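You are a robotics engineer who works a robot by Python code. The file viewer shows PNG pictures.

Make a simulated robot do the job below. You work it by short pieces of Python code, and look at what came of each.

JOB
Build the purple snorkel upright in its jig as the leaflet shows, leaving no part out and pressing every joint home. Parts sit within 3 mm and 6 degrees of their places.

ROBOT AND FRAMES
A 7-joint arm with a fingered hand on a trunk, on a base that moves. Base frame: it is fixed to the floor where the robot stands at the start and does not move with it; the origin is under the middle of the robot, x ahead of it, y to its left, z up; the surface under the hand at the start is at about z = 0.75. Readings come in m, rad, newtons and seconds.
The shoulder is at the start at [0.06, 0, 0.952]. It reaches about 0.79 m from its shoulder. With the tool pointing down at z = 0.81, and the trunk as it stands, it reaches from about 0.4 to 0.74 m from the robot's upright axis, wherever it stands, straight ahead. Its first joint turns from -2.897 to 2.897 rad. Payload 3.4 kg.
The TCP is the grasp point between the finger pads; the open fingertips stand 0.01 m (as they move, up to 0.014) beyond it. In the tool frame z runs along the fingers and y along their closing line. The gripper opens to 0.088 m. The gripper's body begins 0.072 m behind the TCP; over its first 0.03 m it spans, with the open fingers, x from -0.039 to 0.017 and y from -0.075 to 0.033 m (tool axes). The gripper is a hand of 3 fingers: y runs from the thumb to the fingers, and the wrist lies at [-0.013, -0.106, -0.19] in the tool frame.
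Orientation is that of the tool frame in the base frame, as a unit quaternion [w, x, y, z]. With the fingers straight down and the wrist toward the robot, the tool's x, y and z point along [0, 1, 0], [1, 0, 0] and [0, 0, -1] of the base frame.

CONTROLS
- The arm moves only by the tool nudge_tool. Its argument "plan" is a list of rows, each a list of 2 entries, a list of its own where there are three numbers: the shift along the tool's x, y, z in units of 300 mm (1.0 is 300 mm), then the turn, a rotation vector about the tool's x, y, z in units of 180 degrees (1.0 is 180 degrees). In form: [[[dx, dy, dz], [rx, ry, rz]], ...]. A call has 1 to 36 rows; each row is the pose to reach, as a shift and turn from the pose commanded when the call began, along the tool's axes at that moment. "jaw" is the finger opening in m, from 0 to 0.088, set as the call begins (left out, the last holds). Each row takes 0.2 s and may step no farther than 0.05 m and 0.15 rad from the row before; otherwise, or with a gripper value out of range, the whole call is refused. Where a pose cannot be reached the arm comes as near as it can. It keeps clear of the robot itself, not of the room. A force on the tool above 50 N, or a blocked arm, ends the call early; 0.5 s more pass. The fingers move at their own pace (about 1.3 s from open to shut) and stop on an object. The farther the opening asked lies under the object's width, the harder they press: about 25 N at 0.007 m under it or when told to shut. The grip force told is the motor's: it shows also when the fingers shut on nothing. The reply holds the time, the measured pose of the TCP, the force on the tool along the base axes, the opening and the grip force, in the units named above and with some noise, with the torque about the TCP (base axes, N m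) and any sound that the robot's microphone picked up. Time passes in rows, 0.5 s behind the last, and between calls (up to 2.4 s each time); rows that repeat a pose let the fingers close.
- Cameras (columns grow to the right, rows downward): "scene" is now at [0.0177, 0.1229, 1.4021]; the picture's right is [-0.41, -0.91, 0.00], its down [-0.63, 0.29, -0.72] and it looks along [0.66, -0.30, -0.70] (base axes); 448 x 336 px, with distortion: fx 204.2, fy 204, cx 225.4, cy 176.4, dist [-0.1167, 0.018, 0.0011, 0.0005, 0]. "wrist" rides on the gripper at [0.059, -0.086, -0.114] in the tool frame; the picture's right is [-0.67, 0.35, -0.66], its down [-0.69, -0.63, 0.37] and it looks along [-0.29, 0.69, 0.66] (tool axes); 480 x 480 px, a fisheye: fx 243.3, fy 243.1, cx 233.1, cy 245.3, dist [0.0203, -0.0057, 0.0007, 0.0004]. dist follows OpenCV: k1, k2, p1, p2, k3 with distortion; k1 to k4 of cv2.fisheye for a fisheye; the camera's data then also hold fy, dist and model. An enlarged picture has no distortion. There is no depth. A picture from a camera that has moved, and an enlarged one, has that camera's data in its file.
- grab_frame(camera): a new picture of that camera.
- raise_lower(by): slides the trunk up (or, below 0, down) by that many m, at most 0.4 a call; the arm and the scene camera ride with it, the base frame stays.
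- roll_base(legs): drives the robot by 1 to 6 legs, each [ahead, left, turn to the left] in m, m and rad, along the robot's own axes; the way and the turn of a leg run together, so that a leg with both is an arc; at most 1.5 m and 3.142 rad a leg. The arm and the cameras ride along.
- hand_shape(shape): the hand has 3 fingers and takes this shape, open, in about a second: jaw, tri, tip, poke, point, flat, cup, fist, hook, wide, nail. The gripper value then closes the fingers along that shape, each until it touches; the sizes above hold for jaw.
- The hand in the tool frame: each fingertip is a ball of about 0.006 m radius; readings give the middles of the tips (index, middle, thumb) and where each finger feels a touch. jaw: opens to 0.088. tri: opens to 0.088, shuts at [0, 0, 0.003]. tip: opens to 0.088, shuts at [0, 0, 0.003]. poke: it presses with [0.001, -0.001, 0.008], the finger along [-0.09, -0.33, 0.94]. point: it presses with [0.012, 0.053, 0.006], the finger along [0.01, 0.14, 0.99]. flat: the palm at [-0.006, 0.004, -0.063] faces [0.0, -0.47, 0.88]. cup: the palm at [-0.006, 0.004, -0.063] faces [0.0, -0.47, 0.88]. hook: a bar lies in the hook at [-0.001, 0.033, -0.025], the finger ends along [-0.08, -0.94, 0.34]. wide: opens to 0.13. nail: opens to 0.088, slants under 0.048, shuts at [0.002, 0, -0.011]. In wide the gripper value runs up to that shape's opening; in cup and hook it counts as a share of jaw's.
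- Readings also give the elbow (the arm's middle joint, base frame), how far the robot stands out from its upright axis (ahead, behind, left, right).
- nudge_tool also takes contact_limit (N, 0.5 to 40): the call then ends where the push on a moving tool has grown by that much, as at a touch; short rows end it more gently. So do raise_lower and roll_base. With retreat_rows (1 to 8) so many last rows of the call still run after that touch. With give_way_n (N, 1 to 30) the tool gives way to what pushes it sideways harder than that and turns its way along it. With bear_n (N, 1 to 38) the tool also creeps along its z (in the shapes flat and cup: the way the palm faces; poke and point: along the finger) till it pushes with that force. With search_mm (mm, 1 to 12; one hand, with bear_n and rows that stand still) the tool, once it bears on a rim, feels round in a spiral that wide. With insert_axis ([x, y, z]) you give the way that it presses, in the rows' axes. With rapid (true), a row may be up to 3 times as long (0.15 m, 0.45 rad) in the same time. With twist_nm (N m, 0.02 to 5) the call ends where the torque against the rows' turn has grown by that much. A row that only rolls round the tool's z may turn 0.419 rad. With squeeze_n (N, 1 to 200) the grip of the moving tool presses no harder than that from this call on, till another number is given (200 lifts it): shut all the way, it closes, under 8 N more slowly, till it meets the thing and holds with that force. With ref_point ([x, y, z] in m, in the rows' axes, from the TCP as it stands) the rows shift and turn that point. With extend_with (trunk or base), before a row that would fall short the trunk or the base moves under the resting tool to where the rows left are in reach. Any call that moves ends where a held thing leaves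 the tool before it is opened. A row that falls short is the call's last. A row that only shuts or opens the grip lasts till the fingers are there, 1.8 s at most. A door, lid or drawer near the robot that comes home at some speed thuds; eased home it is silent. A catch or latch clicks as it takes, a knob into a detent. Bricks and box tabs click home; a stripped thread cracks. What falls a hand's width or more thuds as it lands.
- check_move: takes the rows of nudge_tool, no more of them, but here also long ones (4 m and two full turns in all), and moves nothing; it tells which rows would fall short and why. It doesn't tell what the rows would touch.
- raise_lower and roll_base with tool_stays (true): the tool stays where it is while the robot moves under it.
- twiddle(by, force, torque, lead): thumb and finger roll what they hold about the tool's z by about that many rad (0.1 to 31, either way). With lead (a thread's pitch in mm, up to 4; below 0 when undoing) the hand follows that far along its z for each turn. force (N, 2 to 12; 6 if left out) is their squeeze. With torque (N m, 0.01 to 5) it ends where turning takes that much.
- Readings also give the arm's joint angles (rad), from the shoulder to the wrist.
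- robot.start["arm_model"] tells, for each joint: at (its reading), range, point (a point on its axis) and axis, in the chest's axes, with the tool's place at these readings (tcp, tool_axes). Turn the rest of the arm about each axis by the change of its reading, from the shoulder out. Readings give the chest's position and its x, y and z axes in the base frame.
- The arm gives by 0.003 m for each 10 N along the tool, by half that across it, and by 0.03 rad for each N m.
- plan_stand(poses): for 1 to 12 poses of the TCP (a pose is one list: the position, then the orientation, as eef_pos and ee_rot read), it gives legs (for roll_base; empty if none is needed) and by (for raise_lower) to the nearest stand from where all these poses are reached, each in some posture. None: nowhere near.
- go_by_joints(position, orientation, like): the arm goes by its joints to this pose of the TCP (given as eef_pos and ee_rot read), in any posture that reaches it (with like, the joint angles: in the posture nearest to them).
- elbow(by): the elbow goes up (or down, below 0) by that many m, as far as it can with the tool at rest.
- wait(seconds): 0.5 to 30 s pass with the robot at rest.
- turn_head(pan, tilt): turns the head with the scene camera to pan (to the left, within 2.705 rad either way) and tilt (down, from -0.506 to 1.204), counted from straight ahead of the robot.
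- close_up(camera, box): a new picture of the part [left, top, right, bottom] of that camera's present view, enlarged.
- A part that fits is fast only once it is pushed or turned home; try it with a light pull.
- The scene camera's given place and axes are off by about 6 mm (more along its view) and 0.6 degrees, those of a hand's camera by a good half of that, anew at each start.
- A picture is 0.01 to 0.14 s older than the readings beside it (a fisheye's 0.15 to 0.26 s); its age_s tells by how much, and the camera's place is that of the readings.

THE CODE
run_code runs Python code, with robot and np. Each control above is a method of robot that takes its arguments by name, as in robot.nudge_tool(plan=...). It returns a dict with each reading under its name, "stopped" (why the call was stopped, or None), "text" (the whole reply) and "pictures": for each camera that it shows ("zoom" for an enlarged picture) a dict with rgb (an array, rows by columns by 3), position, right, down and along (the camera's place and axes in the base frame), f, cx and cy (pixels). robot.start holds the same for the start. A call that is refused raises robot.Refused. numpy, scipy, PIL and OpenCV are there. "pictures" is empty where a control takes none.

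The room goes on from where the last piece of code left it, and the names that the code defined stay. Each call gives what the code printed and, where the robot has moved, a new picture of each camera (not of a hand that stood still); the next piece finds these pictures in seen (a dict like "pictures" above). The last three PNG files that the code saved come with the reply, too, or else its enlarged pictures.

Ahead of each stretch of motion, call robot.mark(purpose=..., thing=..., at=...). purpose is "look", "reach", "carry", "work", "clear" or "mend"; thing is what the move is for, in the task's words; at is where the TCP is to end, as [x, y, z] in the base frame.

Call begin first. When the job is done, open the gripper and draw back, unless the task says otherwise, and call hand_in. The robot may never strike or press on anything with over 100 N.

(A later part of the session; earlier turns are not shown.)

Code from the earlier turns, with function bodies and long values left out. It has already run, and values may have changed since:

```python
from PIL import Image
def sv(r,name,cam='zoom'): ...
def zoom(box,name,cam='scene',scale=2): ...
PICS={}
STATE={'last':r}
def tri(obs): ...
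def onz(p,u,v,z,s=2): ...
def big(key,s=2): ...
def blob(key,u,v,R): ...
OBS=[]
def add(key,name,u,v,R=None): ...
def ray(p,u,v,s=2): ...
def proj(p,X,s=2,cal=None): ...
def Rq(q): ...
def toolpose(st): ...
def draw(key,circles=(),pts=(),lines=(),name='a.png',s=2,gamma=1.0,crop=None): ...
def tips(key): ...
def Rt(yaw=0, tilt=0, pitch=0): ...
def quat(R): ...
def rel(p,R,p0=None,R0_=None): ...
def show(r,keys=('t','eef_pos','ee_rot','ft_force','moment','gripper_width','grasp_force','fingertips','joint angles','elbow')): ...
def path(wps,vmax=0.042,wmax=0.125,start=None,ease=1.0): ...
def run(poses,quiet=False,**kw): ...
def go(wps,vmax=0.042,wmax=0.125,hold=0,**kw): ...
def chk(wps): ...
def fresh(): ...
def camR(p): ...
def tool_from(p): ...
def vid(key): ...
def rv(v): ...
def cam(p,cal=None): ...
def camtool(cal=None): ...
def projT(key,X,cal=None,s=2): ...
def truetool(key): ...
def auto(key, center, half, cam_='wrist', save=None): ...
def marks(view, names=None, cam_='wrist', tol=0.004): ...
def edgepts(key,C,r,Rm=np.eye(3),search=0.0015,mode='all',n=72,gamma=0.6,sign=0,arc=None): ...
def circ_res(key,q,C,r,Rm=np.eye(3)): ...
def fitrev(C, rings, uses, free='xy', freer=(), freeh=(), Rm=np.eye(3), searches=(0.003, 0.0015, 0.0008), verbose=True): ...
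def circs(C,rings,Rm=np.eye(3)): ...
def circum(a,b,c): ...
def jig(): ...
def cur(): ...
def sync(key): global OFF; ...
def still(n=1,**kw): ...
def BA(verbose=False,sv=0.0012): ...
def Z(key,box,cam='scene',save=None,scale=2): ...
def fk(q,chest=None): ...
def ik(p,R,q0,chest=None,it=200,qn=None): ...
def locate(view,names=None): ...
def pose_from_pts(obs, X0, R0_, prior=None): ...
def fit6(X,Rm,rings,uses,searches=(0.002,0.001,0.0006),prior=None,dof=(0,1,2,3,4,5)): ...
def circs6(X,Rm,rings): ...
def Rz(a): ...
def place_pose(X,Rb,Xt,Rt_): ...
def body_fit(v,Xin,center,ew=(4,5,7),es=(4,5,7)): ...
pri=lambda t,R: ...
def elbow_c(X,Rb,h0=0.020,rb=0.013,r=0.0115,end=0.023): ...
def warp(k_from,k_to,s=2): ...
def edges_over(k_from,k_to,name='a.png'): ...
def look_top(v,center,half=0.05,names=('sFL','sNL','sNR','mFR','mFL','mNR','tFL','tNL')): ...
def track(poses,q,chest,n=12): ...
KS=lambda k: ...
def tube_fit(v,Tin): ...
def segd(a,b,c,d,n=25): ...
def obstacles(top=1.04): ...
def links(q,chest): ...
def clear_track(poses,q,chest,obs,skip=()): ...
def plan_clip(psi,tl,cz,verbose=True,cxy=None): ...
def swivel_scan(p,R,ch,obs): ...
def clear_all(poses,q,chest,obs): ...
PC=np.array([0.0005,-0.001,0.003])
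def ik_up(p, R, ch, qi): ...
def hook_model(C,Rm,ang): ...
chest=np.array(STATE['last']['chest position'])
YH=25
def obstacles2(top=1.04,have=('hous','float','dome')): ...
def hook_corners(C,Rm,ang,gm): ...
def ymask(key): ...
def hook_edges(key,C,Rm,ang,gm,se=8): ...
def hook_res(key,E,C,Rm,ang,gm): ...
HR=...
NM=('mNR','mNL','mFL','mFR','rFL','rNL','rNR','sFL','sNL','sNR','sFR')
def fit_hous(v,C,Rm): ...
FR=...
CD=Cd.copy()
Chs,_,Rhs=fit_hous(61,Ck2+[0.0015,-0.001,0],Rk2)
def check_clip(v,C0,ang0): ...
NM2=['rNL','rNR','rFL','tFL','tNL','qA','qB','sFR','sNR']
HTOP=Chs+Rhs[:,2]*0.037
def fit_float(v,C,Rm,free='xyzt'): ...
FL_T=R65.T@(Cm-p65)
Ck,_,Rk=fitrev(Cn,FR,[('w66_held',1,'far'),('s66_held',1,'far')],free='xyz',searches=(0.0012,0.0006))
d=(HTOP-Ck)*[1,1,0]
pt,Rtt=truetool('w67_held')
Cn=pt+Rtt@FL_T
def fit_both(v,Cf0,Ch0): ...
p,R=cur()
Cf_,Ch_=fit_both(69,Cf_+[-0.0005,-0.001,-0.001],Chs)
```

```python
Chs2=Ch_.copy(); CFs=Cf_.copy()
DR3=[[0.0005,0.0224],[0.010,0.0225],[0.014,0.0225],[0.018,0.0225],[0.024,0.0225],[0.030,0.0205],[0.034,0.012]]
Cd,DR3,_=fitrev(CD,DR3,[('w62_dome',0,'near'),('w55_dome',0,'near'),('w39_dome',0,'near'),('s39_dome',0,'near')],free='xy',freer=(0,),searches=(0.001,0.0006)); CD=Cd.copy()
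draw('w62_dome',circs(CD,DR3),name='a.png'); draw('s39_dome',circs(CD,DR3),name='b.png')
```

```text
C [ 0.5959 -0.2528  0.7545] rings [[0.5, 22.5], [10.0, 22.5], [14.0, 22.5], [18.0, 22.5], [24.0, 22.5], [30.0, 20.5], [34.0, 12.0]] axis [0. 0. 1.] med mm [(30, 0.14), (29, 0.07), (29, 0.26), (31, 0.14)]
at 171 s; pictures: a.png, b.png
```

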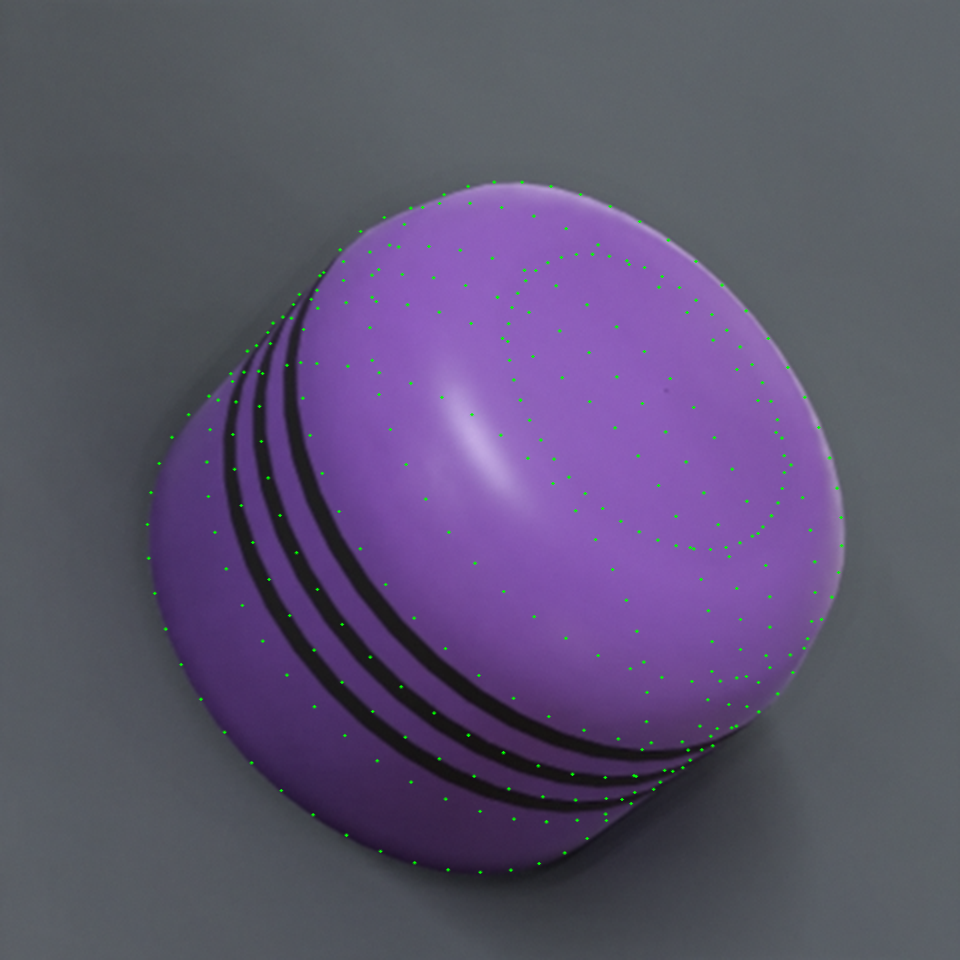

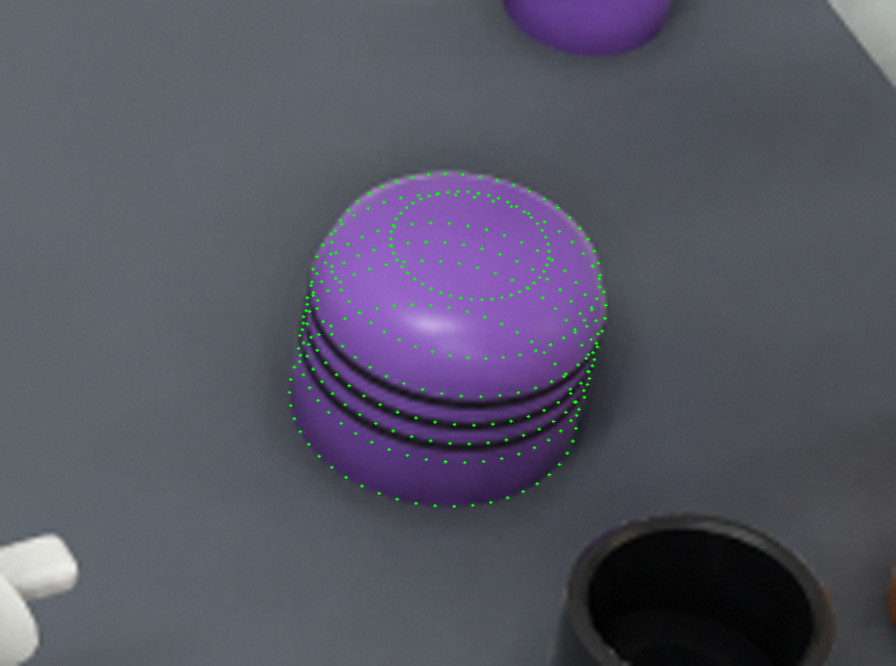

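```python
GD=CD+[0,0,0.019]-Rt(YH,0)@PC
robot.mark(purpose='reach',thing='purple dome cap',at=GD.round(4).tolist())
p,R=cur()
wps=[(p+[0.02,-0.055,0.006],R),(np.array([0.57,-0.215,1.0]),Rt(YH,0)),(GD+[0,0,0.10],Rt(YH,0)),(GD+[0,0,0.038],Rt(YH,0))]
q=clear_all(path(wps),np.array(STATE['last']['joint angles']),chest,obstacles2(top=1.07,have=('dome',)))
r=go(wps,hold=2,jaw=0.063)
locate('w70',NM2); auto('w70_dome',CD+[0,0,0.016],0.042); draw('w70_dome',circs(CD,[DR3[0],DR3[5]]),name='a.png'); print((cur()[0]-GD)*1e3)
```

```text
0 [-0.82 -0.16 -0.65  1.46  0.03  1.21 -0.19] 0.0 0.074 [ 0.405 -0.134  1.295]
4 [-0.6   0.16 -0.98  1.43  0.6   1.18 -0.86] 0.0 0.061 [ 0.465 -0.249  1.23 ]
8 [-0.29  0.46 -0.87  1.56  1.02  1.04 -1.33] 0.0 0.091 [ 0.505 -0.307  1.093]
11 [-0.21  0.59 -0.76  1.68  1.21  0.9  -1.56] 0.0 0.098 [ 0.506 -0.309  1.004]
[(('thb', 'dome'), (0.014, 11)), (('idx', 'dome'), (0.017, 11)), (('thb', 'tube'), (0.023, 0)), (('idx', 'tube'), (0.025, 0)), (('hand', 'dome'), (0.072, 11)), (('hand', 'tube'), (0.079, 0)), (('cam', 'flange'), (0.082, 11)), (('hand', 'flange'), (0.095, 11)), (('cam', 'tube'), (0.1, 5))]
t: 174.3
eef_pos: [0.5985, -0.2533, 0.8166]
ee_rot: [0.0, 0.537, 0.844, 0.001]
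ft_force: [-0.2, -0.8, 0.8]
mean force: [0.35, -0.06, -0.35]
moment: [0.02, 0.0, -0.02]
gripper_width: 0.065
grasp_force: 0.0
fingertips: [[-0.0002, 0.0372, 0.0028], [-0.0067, -0.0033, -0.0403], [0.0002, -0.0385, 0.003]]
joint angles: [-0.175, 0.571, -0.714, 1.672, 1.185, 0.892, -1.553]
elbow: [0.273, -0.1486, 1.1311]
joints allow a turn about the tool's z of: [2.793, -1.396]
rows 14 err mm [ 2.0346 -0.8111 -0.0476] deg [ 0.0966 -0.0615  0.0664]
[('tFL', [-0.3, 1.6], 0.92)]
cost 159.4 rms 0.36 cam in tool [ 0.0548 -0.0841 -0.1132] jig [ 0.4875 -0.0712  0.7586] -80.09213313313423 mat 0.7545
OFF mm [-0.0561 -0.6939  0.7164] rot diff deg [-0.2048 -0.0036  0.2256]
[ 1.3934 -1.1231 40.832 ]
at 174 s; pictures: scene, wrist, a.png
```

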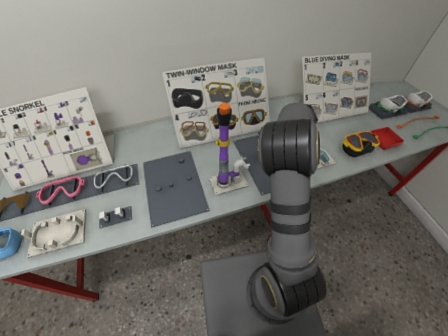

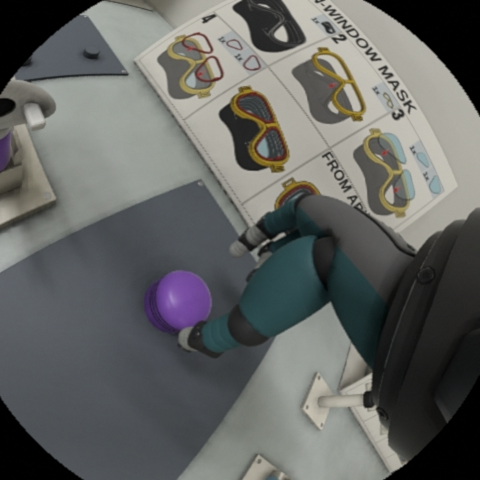

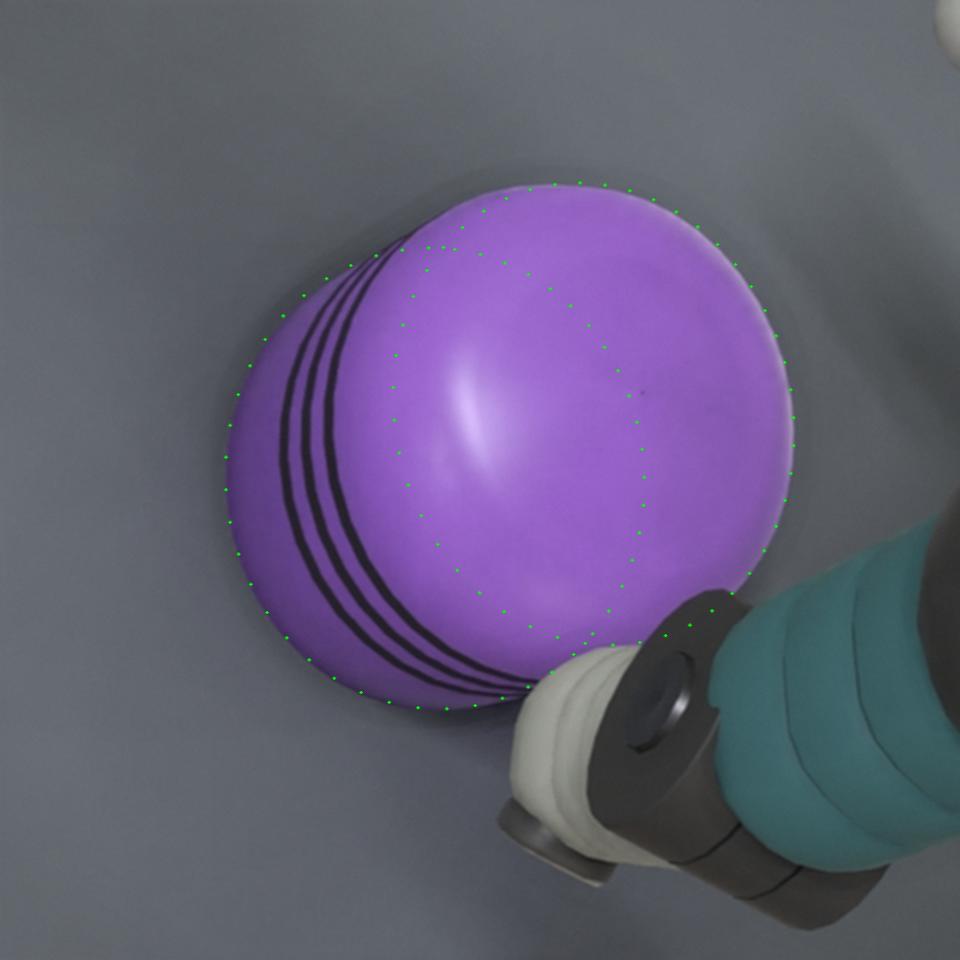

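```python
r=go([(GD+[0,0,0.022],Rt(YH,0)),(GD,Rt(YH,0))],vmax=0.02,hold=1)
locate('w71',NM2); auto('w71_dome',CD+[0,0,0.016],0.048)
pt,Rtt=truetool('w71_dome')
Ck,_,_=fitrev(CD,DR3,[('w71_dome',0,'near'),('w71_dome',5,'far')],free='xy',searches=(0.002,0.001,0.0006))
GD2=Ck+[0,0,0.019]-Rt(YH,0)@PC; print('offset to target mm',(GD2-pt)*1e3)
draw('w71_dome',circs(Ck,[DR3[0],DR3[5]]),pts=[(pt+Rtt@np.array(t),0.006) for t in r['fingertips']],name='a.png')
```

```text
t: 175.5
eef_pos: [0.5961, -0.253, 0.7748]
ee_rot: [0.0, 0.537, 0.844, 0.001]
ft_force: [0.1, 0.3, 0.3]
moment: [0.02, 0.01, 0.0]
gripper_width: 0.065
grasp_force: 0.1
fingertips: [[-0.0002, 0.0372, 0.0028], [-0.0067, -0.0033, -0.0403], [0.0002, -0.0385, 0.003]]
joint angles: [-0.157, 0.642, -0.681, 1.717, 1.306, 0.845, -1.677]
elbow: [0.289, -0.146, 1.1186]
joints allow a turn about the tool's z of: [2.967, -1.396]
rows 5 err mm [-1.0066 -0.8231 -0.968 ] deg [ 0.0966 -0.0615  0.0664]
[('rFL', [-4.1, -2.3], 0.86), ('tFL', [-2.7, 3.2], 0.91)]
cost 162.4 rms 0.36 cam in tool [ 0.0548 -0.0841 -0.1132] jig [ 0.4875 -0.0712  0.7585] -80.09476348034922 mat 0.7544
OFF mm [0.6945 0.6147 2.4074] rot diff deg [-0.1647 -0.0738  0.0969]
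C [ 0.596  -0.253   0.7545] rings [[0.5, 22.5], [10.0, 22.5], [14.0, 22.5], [18.0, 22.5], [24.0, 22.5], [30.0, 20.5], [34.0, 12.0]] axis [0. 0. 1.] med mm [(27, 0.03), (21, 0.05)]
offset to target mm [ 0.3474 -0.6441 -0.7229]
at 176 s; pictures: scene, wrist, a.png
```

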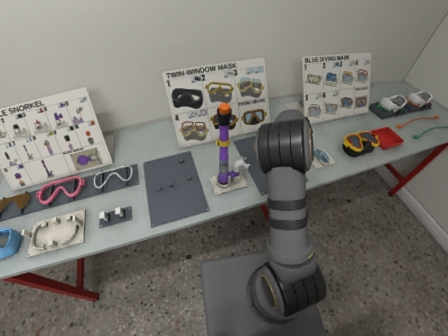

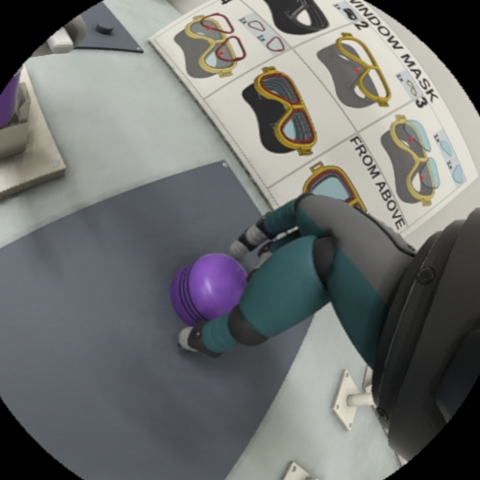

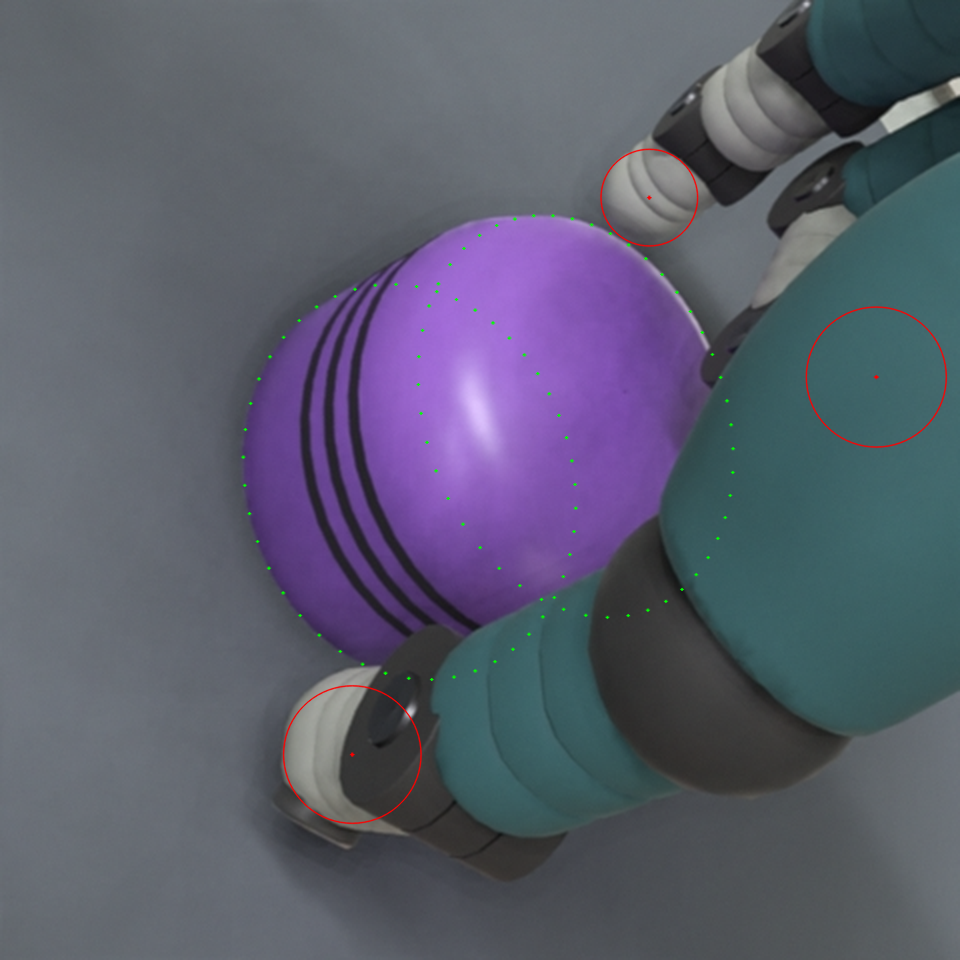

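```python
p,R=cur()
r=run([(p+(GD2-pt)*[1,1,0],R)]*4,jaw=0,squeeze_n=12)
locate('w72',NM2); auto('w72_dome',CD+[0,0,0.016],0.048)
pt,Rtt=truetool('w72_dome')
Ck,_,Rk=fitrev(Ck,DR3,[('w72_dome',0,'near'),('w72_dome',5,'far')],free='xy',searches=(0.002,0.001,0.0006))
DO_T=Rtt.T@(Ck-pt); DO_R=Rtt.T@Rk; print(DO_T)
draw('w72_dome',circs(Ck,[DR3[0],DR3[5]]),name='a.png')
```

```text
t: 177.7
eef_pos: [0.5971, -0.2536, 0.7756]
ee_rot: [0.0, 0.537, 0.844, 0.001]
ft_force: [0.5, 0.0, 0.1]
mean force: [-0.12, -0.08, 0.23]
moment: [0.03, 0.01, 0.02]
gripper_width: 0.0344
grasp_force: 11.8
fingertips: [[-0.0004, 0.0214, 0.0031], [-0.0077, -0.0032, -0.0457], [-0.0002, -0.0274, 0.0029]]
touch: [[-0.0015, 0.018, 0.0033], -, [0.001, -0.0234, 0.0035]]
joint angles: [-0.154, 0.646, -0.679, 1.712, 1.306, 0.846, -1.677]
elbow: [0.2886, -0.1444, 1.1209]
joints allow a turn about the tool's z of: [2.967, -1.396]
rows 4 err mm [0.6526 0.0441 0.8   ] deg [0. 0. 0.]
[('rFL', [0.4, -1.3], 0.85), ('tFL', [-0.2, -1.9], 0.89)]
cost 163.4 rms 0.36 cam in tool [ 0.0548 -0.0841 -0.1132] jig [ 0.4876 -0.0712  0.7585] -80.09898774457037 mat 0.7544
OFF mm [ 0.2902  1.4222 -0.3402] rot diff deg [-0.2205  0.0541 -0.0097]
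C [ 0.5942 -0.2535  0.7545] rings [[0.5, 22.5], [10.0, 22.5], [14.0, 22.5], [18.0, 22.5], [24.0, 22.5], [30.0, 20.5], [34.0, 12.0]] axis [0. 0. 1.] med mm [(24, 0.04), (21, 0.1)]
[ 0.0002 -0.0035  0.0208]
at 178 s; pictures: scene, wrist, a.png
```

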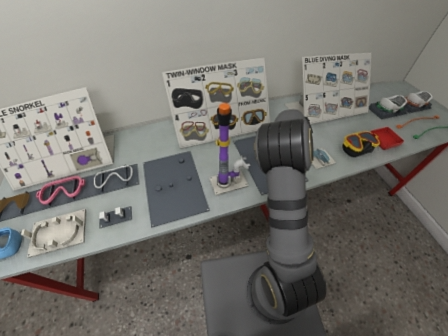

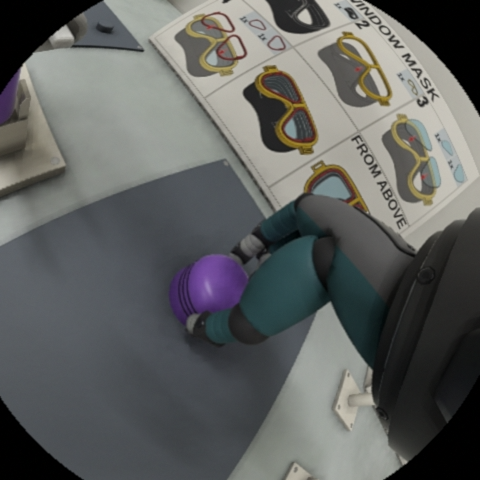

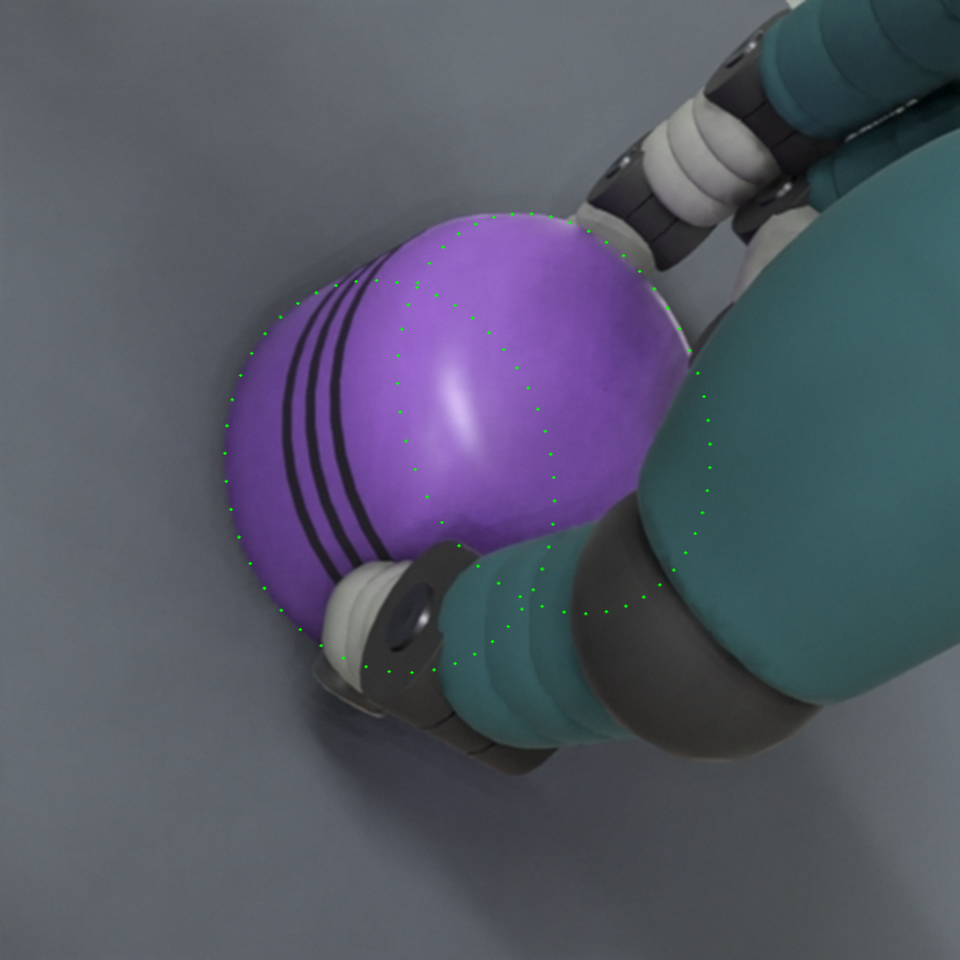

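```python
p,R=cur(); HTOP=Chs2+np.array([0.004,-0.004,1])*0.0378
Rh=Rz(-5)@R; FTOP=CFs[2]+0.030
ptar=np.r_[HTOP[:2],FTOP+0.010]-Rh@DO_T
robot.mark(purpose='carry',thing='purple dome cap',at=(ptar-[0,0,0.033]).round(4).tolist())
r=run([(p+[0,0,d],R) for d in (0.005,0.015,0.03,0.036)])
locate('w73',NM2); pt,Rtt=truetool([k for k in PICS if k.startswith('w73')][-1]); auto('w73_dome',pt+Rtt@DO_T+[0,0,0.016],0.048)
draw('w73_dome',circs(pt+Rtt@DO_T,[DR3[0],DR3[5]],Rtt@DO_R),name='a.png')
```

```text
t: 179.0
eef_pos: [0.5966, -0.2521, 0.8117]
ee_rot: [0.0, 0.537, 0.844, 0.001]
ft_force: [0.5, -0.2, -0.2]
moment: [0.0, 0.02, 0.01]
gripper_width: 0.0339
grasp_force: 11.8
fingertips: [[-0.0004, 0.0214, 0.0031], [-0.007, -0.0014, -0.0497], [-0.0002, -0.0274, 0.0029]]
touch: [[-0.0016, 0.0179, 0.0035], -, [0.0019, -0.0244, 0.0023]]
joint angles: [-0.185, 0.576, -0.723, 1.689, 1.206, 0.885, -1.574]
elbow: [0.2751, -0.1416, 1.1324]
joints allow a turn about the tool's z of: [2.967, -1.396]
rows 4 err mm [-0.5  1.5  0.1] deg [0. 0. 0.]
[('tFL', [0.9, -1.4], 0.91)]
cost 163.7 rms 0.36 cam in tool [ 0.0548 -0.0841 -0.1132] jig [ 0.4876 -0.0712  0.7585] -80.09852910284573 mat 0.7544
OFF mm [-0.4661  0.4587 -0.7569] rot diff deg [-0.1727 -0.0012  0.1801]
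at 179 s; pictures: scene, wrist, a.png
```

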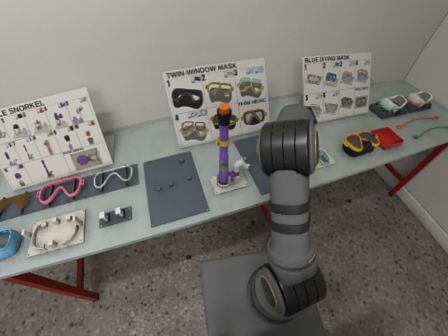

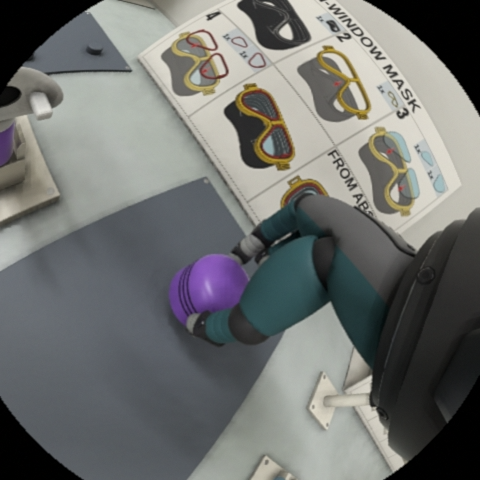

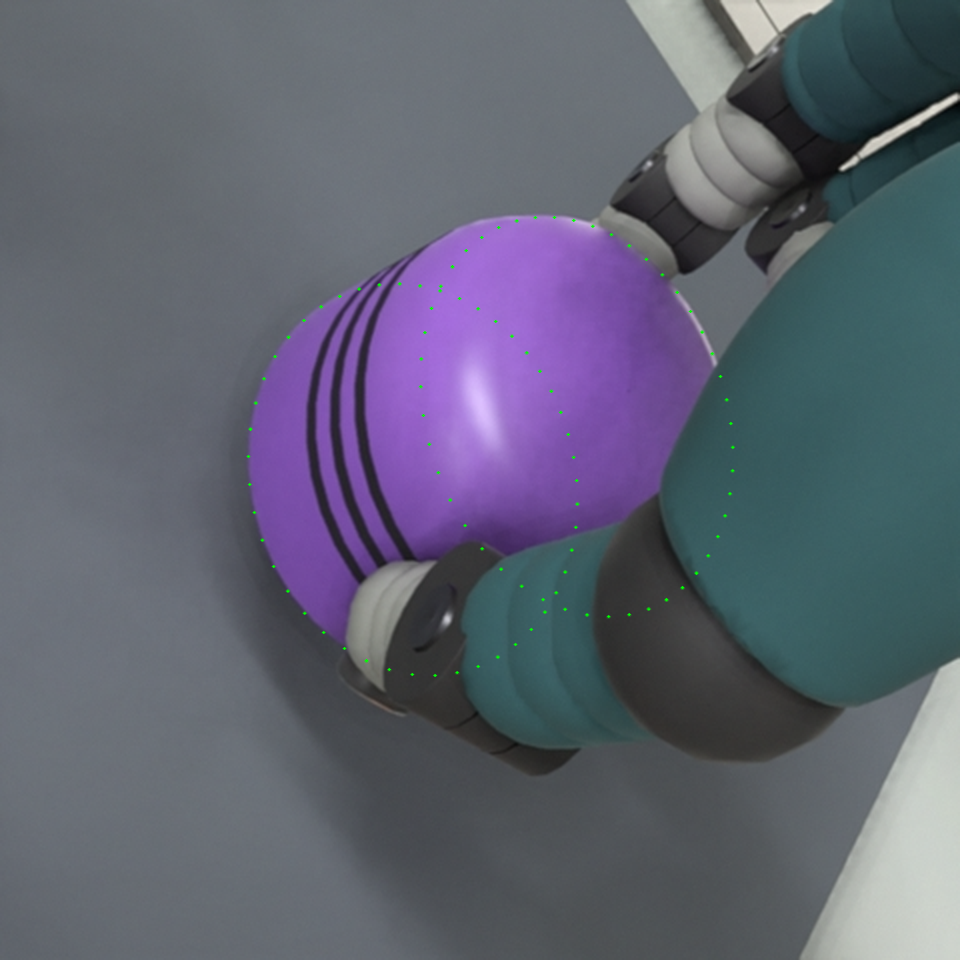

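```python
p,R=cur()
wps=[(np.array([0.575,-0.225,0.96]),R),(np.array([0.535,-0.17,1.085]),Rh),(ptar+[0.012,-0.03,0.016],Rh),(ptar,Rh)]
ps=path(wps)
print([np.round(a+b@DO_T-np.r_[HTOP[:2],FTOP],3).tolist() for a,b in ps[-7:]])
q=clear_all(ps,np.array(r['joint angles']),chest,obstacles2(top=1.07,have=()))
r=run(ps+[ps[-1]]*2)
look_top('74',np.r_[HTOP[:2],FTOP+0.005],0.05,names=NM)
pt,Rtt=truetool('w74_held')
def fit_dome(v,C,Rm,free='xyzt'): return fitrev(C,DR3,[(f'w{v}_held',5,'far'),(f'w{v}_held',0,'near'),(f's{v}_held',0,'near')],free=free,Rm=Rm,searches=(0.0012,0.0006))
Ck,_,Rk=fit_dome(74,pt+Rtt@DO_T,Rtt@DO_R); print((Ck-HTOP)*1e3,(pt+Rtt@DO_T-HTOP)*1e3,(Rtt@DO_R)[:,2])
D3=[DR3[0],DR3[3],DR3[5]]
draw('w74_held',circs(Ck,D3,Rk)+circs(Chs2,HR[:3:2],Rhs),name='a.png',gamma=0.8); draw('s74_held',circs(Ck,D3,Rk)+circs(Chs2,HR[:3:2],Rhs),name='b.png',gamma=0.8)
```

```text
[[0.07, -0.138, -0.085], [0.059, -0.123, -0.05], [0.046, -0.104, -0.018], [0.032, -0.077, 0.007], [0.018, -0.044, 0.024], [0.004, -0.01, 0.018], [0.0, 0.0, 0.01]]
0 [-0.21  0.55 -0.74  1.68  1.17  0.9  -1.53] 0.0 0.099 [ 0.505 -0.307  1.014]
4 [-0.45  0.26 -0.92  1.54  0.78  1.08 -1.09] 0.0 0.076 [ 0.48  -0.276  1.166]
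8 [-0.79 -0.04 -0.89  1.36  0.26  1.23 -0.48] 0.0 0.055 [ 0.428 -0.196  1.294]
11 [-0.9  -0.2  -0.64  1.48 -0.05  1.18 -0.12] 0.0 0.075 [ 0.396 -0.119  1.297]
[(('thb', 'tube'), (0.024, 11)), (('idx', 'tube'), (0.03, 11)), (('hand', 'tube'), (0.083, 11)), (('cam', 'flange'), (0.087, 0)), (('hand', 'flange'), (0.096, 0)), (('thb', 'flange'), (0.096, 1)), (('cam', 'tube'), (0.097, 4)), (('idx', 'flange'), (0.106, 1)), (('cam', 'mouth'), (0.11, 0))]
t: 181.8
eef_pos: [0.4927, -0.0699, 1.106]
ee_rot: [0.004, 0.572, 0.82, -0.002]
ft_force: [0.3, 0.4, -0.2]
mean force: [-0.42, -0.03, -0.2]
moment: [-0.01, 0.02, -0.01]
gripper_width: 0.0336
grasp_force: 12.1
fingertips: [[-0.0004, 0.0214, 0.0031], [-0.007, -0.0014, -0.0497], [-0.0002, -0.0274, 0.0029]]
touch: [[0.0003, 0.0179, 0.0032], -, [0.0013, -0.024, 0.0022]]
joint angles: [-0.822, -0.187, -0.585, 1.484, -0.028, 1.171, -0.138]
elbow: [0.1097, -0.1784, 1.1902]
joints allow a turn about the tool's z of: [1.745, -1.222]
rows 14 err mm [ 0.4551  1.4589 -2.4723] deg [-0.5416 -0.1748  0.1369]
[('mNR', [-0.6, 0.9], 0.99), ('mFL', [-0.9, 0.7], 0.94), ('mFR', [-1.1, 0.8], 0.95), ('rNL', [-0.7, 1.2], 0.85), ('sFL', [-0.7, 1.0], 0.96), ('sNR', [-0.7, 1.1], 0.97)]
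cost 164.7 rms 0.35 cam in tool [ 0.0548 -0.0841 -0.1132] jig [ 0.4876 -0.0712  0.7585] -80.09898916412581 mat 0.7544
OFF mm [ 0.4821 -0.842   0.6482] rot diff deg [-0.0608  0.1014 -0.0221]
C [ 0.4907 -0.0719  1.0852] rings [[0.5, 22.5], [10.0, 22.5], [14.0, 22.5], [18.0, 22.5], [24.0, 22.5], [30.0, 20.5], [34.0, 12.0]] axis [-0.024  0.04   0.999] med mm [(23, 0.15), (24, 0.07), (32, 0.11)]
[ 2.2407 -0.0147 20.9467] [ 1.432  -0.067  21.6275] [-0.0026  0.0068  1.    ]
at 182 s; pictures: scene, wrist, a.png, b.png
```

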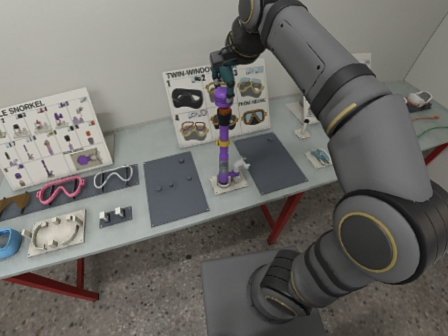

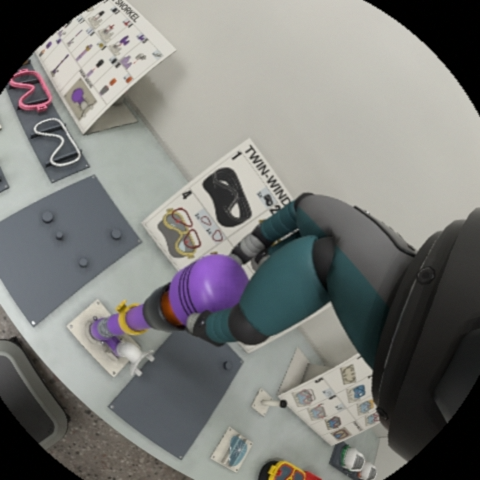

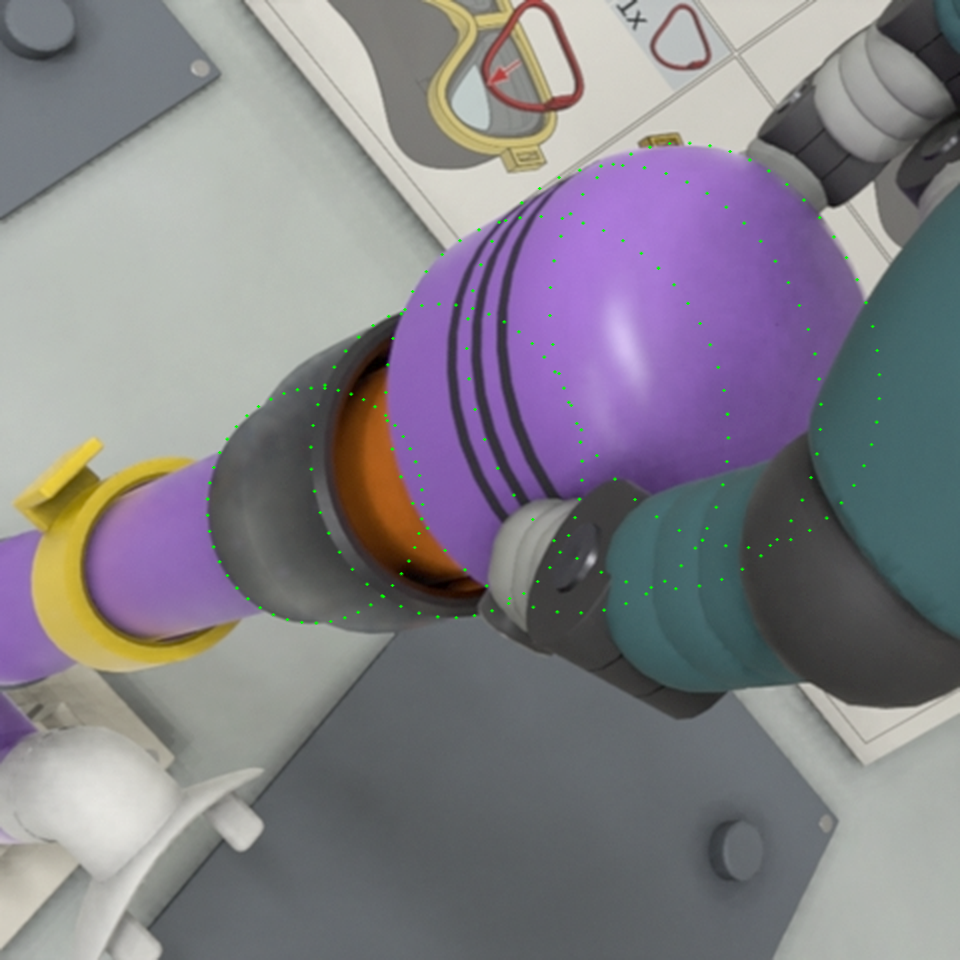

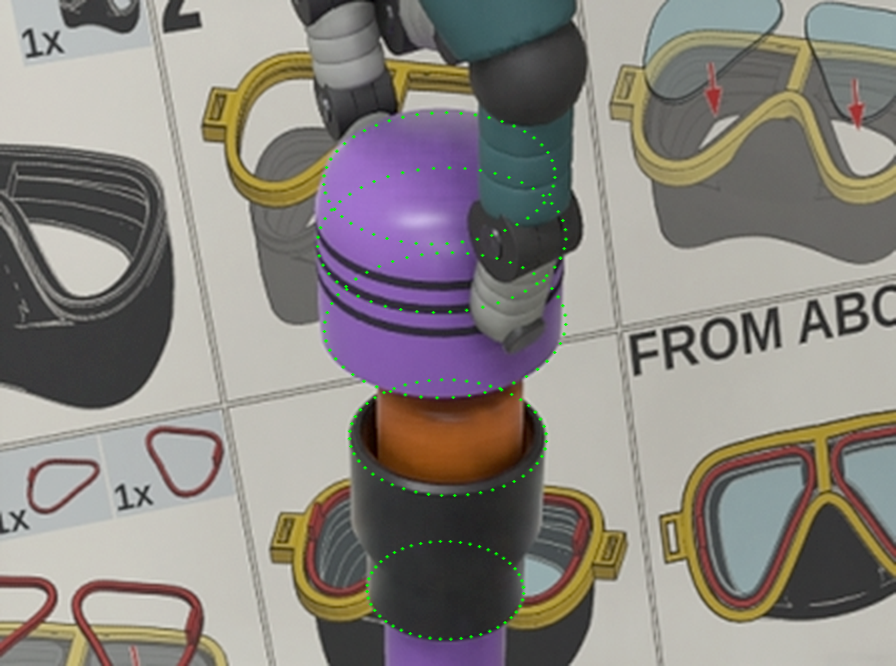

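```python
Ck,_,Rk=fit_dome(74,pt+Rtt@DO_T,Rtt@DO_R,free='xyz'); print((Ck-HTOP)*1e3)
Cm=(Ck+pt+Rtt@DO_T)/2; DO_T=Rtt.T@(Cm-pt)
ax=np.array([0.005,-0.005,1.]); Rg=rv(np.cross(Rk[:,2],ax))@Rk
p1,R1=place_pose(Cm,Rk,HTOP+ax*0.014,Rg)
rows=[(p1,R1)]+[(p1-ax*d,R1) for d in (0.006,0.012,0.016,0.019,0.022,0.024,0.026)]
r=run(rows,contact_limit=5); print(r['stopped'],r.get('heard'))
look_top('75',HTOP+[0,0,0.0],0.05,names=NM)
pt,Rtt=truetool('w75_held')
Ck1,_,Rk1=fit_dome(75,pt+Rtt@DO_T,Rtt@DO_R,free='xyz'); print((Ck1-HTOP)*1e3,(pt+Rtt@DO_T-HTOP)*1e3)
draw('w75_held',circs(Ck1,D3,Rk1)+circs(Chs2,HR[:1],Rhs),name='a.png',gamma=0.8); draw('s75_held',circs(Ck1,D3,Rk1)+circs(Chs2,HR[:1],Rhs),name='b.png',gamma=0.8)
```

```text
C [ 0.4909 -0.0713  1.0846] rings [[0.5, 22.5], [10.0, 22.5], [14.0, 22.5], [18.0, 22.5], [24.0, 22.5], [30.0, 20.5], [34.0, 12.0]] axis [-0.003  0.007  1.   ] med mm [(22, 0.14), (24, 0.28), (31, 0.07)]
[ 2.4079  0.5547 20.3425]
t: 184.4
eef_pos: [0.4902, -0.0699, 1.0767]
ee_rot: [-0.003, 0.572, 0.82, 0.001]
ft_force: [0.3, 0.8, -0.5]
moment: [0.0, -0.04, 0.01]
gripper_width: 0.0337
grasp_force: 11.6
fingertips: [[-0.0004, 0.0214, 0.0031], [-0.007, -0.0014, -0.0497], [-0.001, -0.0283, 0.0019]]
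touch: [[-0.0012, 0.0178, 0.0031], -, [0.0004, -0.0246, 0.0021]]
joint angles: [-0.871, -0.241, -0.614, 1.614, -0.063, 1.084, -0.112]
elbow: [0.1041, -0.1905, 1.1865]
joints allow a turn about the tool's z of: [1.92, -1.396]
heard: snap
stopped in row 8: the force on the tool changed by as much as was asked; the commanded pose now lies on the row's line, as far along as the tool got
rows 8 err mm [-0.6819  0.4357  3.6978] deg [0.0674 0.0283 0.0009]
stopped in row 8: the force on the tool changed by as much as was asked; the commanded pose now lies on the row's line, as far along as the tool got snap
[('mNR', [-0.2, -0.6], 0.99), ('mFL', [-0.4, -0.4], 0.94), ('mFR', [-0.3, -0.4], 0.95), ('rNL', [-0.1, -0.4], 0.81), ('sFL', [-0.2, -0.4], 0.97), ('sNR', [-0.1, -0.4], 0.97)]
cost 165.4 rms 0.35 cam in tool [ 0.0548 -0.0841 -0.1132] jig [ 0.4876 -0.0712  0.7585] -80.0983794818531 mat 0.7544
OFF mm [0.1494 0.4617 0.1404] rot diff deg [0.0444 0.0655 0.0648]
C [ 0.4874 -0.0705  1.0564] rings [[0.5, 22.5], [10.0, 22.5], [14.0, 22.5], [18.0, 22.5], [24.0, 22.5], [30.0, 20.5], [34.0, 12.0]] axis [ 0.005 -0.008  1.   ] med mm [(21, 0.11), (25, 0.05), (31, 0.04)]
[-1.0369  1.3509 -7.8835] [-1.0708  1.8595 -8.8122]
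at 184 s; pictures: scene, wrist, a.png, b.png
```

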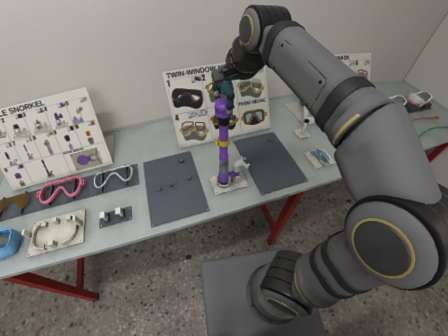

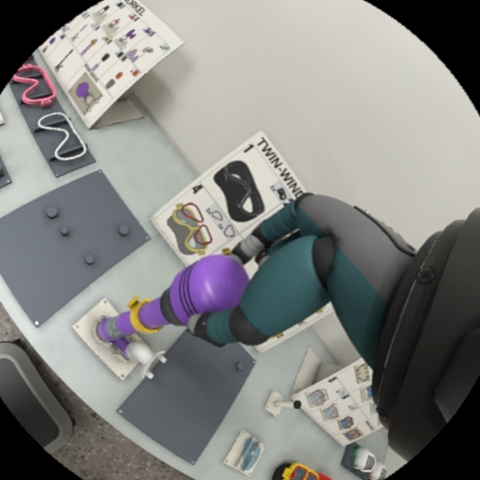

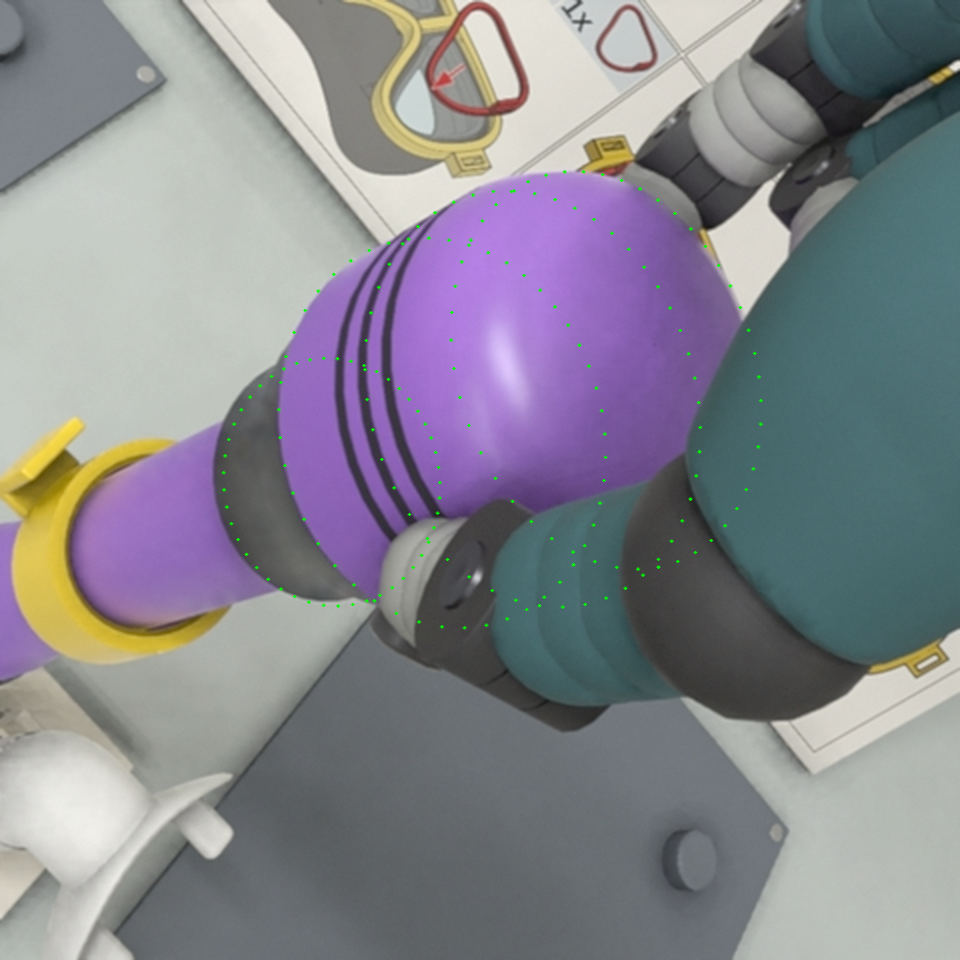

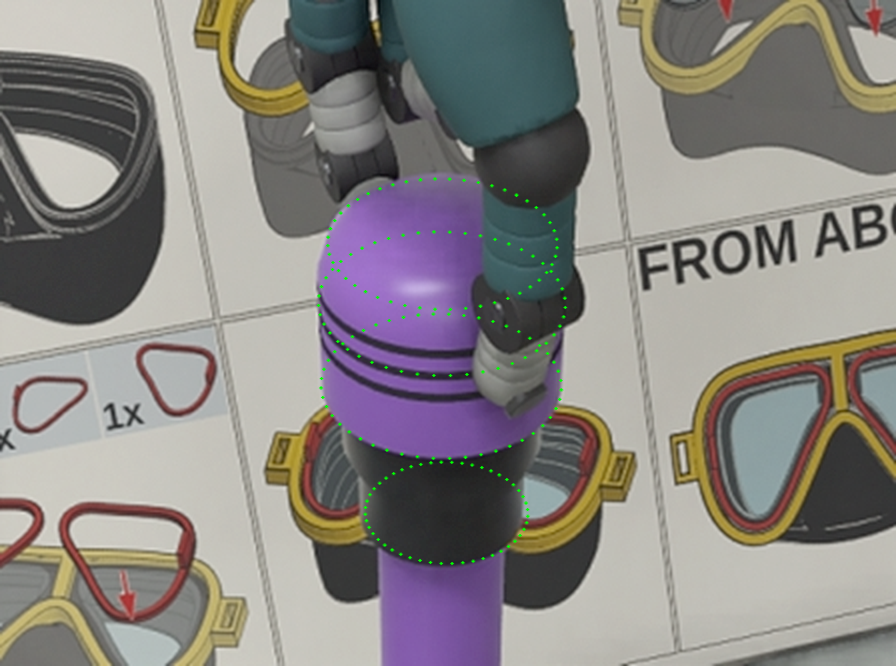

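```python
p,R=cur()
robot.mark(purpose='work',thing='purple dome cap',at=(p-[0,0,0.001]).round(4).tolist())
rows=[(p+[0.0002,-0.0004,-d],R) for d in (0.001,0.003,0.005,0.007,0.008)]
r=run(rows+[rows[-1]],jaw=0,squeeze_n=22,contact_limit=18); print(r['stopped'],r.get('heard'))
look_top('76',HTOP+[0,0,0.0],0.05,names=NM)
Ck2,_,Rk2=fit_dome(76,Ck1,Rk1,free='xyz'); print((Ck2-HTOP)*1e3)
Chx,_,_=fitrev(Chs2,HR,[('w76_held',0,'near'),('s76_held',0,'near')],free='xyz',Rm=Rhs,searches=(0.0015,0.001,0.0006)); print('dome over housing foot',(Ck2-Chx)*1e3)
draw('w76_held',circs(Ck2,D3,Rk2)+circs(Chx,HR[:1],Rhs),name='a.png',gamma=0.8); draw('s76_held',circs(Ck2,D3,Rk2)+circs(Chx,HR[:1],Rhs),name='b.png',gamma=0.8)
```

```text
t: 185.7
eef_pos: [0.4888, -0.0701, 1.0762]
ee_rot: [-0.003, 0.572, 0.82, 0.003]
ft_force: [-0.3, 1.1, 13.3]
moment: [0.0, 0.08, 0.0]
gripper_width: 0.0307
grasp_force: 22.5
fingertips: [[-0.0011, 0.0195, 0.003], [-0.007, -0.0014, -0.0497], [-0.001, -0.0283, 0.0019]]
touch: [[-0.0011, 0.0169, 0.0031], -, [0.0002, -0.0242, 0.0018]]
joint angles: [-0.869, -0.246, -0.611, 1.628, -0.065, 1.073, -0.112]
elbow: [0.1021, -0.1916, 1.1863]
joints allow a turn about the tool's z of: [1.92, -1.396]
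rows 6 err mm [-1.6  0.2  7.5] deg [ 0.188  -0.1311 -0.0007]
None None
[('mNR', [-0.3, -0.3], 0.99), ('mFL', [0.5, -0.0], 0.94), ('mFR', [0.3, -0.5], 0.94), ('rNL', [-0.5, -0.6], 0.82), ('sFL', [-0.1, -0.4], 0.96), ('sNL', [-0.1, -0.4], 0.8), ('sNR', [-0.3, -0.6], 0.97)]
cost 167.3 rms 0.35 cam in tool [ 0.0548 -0.0841 -0.1132] jig [ 0.4876 -0.0712  0.7585] -80.09877498200396 mat 0.7544
OFF mm [ 0.3604  0.5694 -0.6817] rot diff deg [-0.0618  0.0303  0.1278]
C [ 0.4864 -0.071   1.0556] rings [[0.5, 22.5], [10.0, 22.5], [14.0, 22.5], [18.0, 22.5], [24.0, 22.5], [30.0, 20.5], [34.0, 12.0]] axis [ 0.005 -0.008  1.   ] med mm [(20, 0.06), (24, 0.1), (31, 0.06)]
[-2.0707  0.8557 -8.6613]
C [ 0.4863 -0.0711  1.026 ] rings [[0.3, 16.0], [36.2, 16.0], [36.2, 19.0], [19.3, 16.0], [19.0, 9.0], [13.6, 9.0]] axis [ 0.012 -0.013  1.   ] med mm [(29, 0.03), (31, 0.1)]
dome over housing foot [ 0.0687  0.0597 29.61  ]
at 186 s; pictures: scene, wrist, a.png, b.png
```

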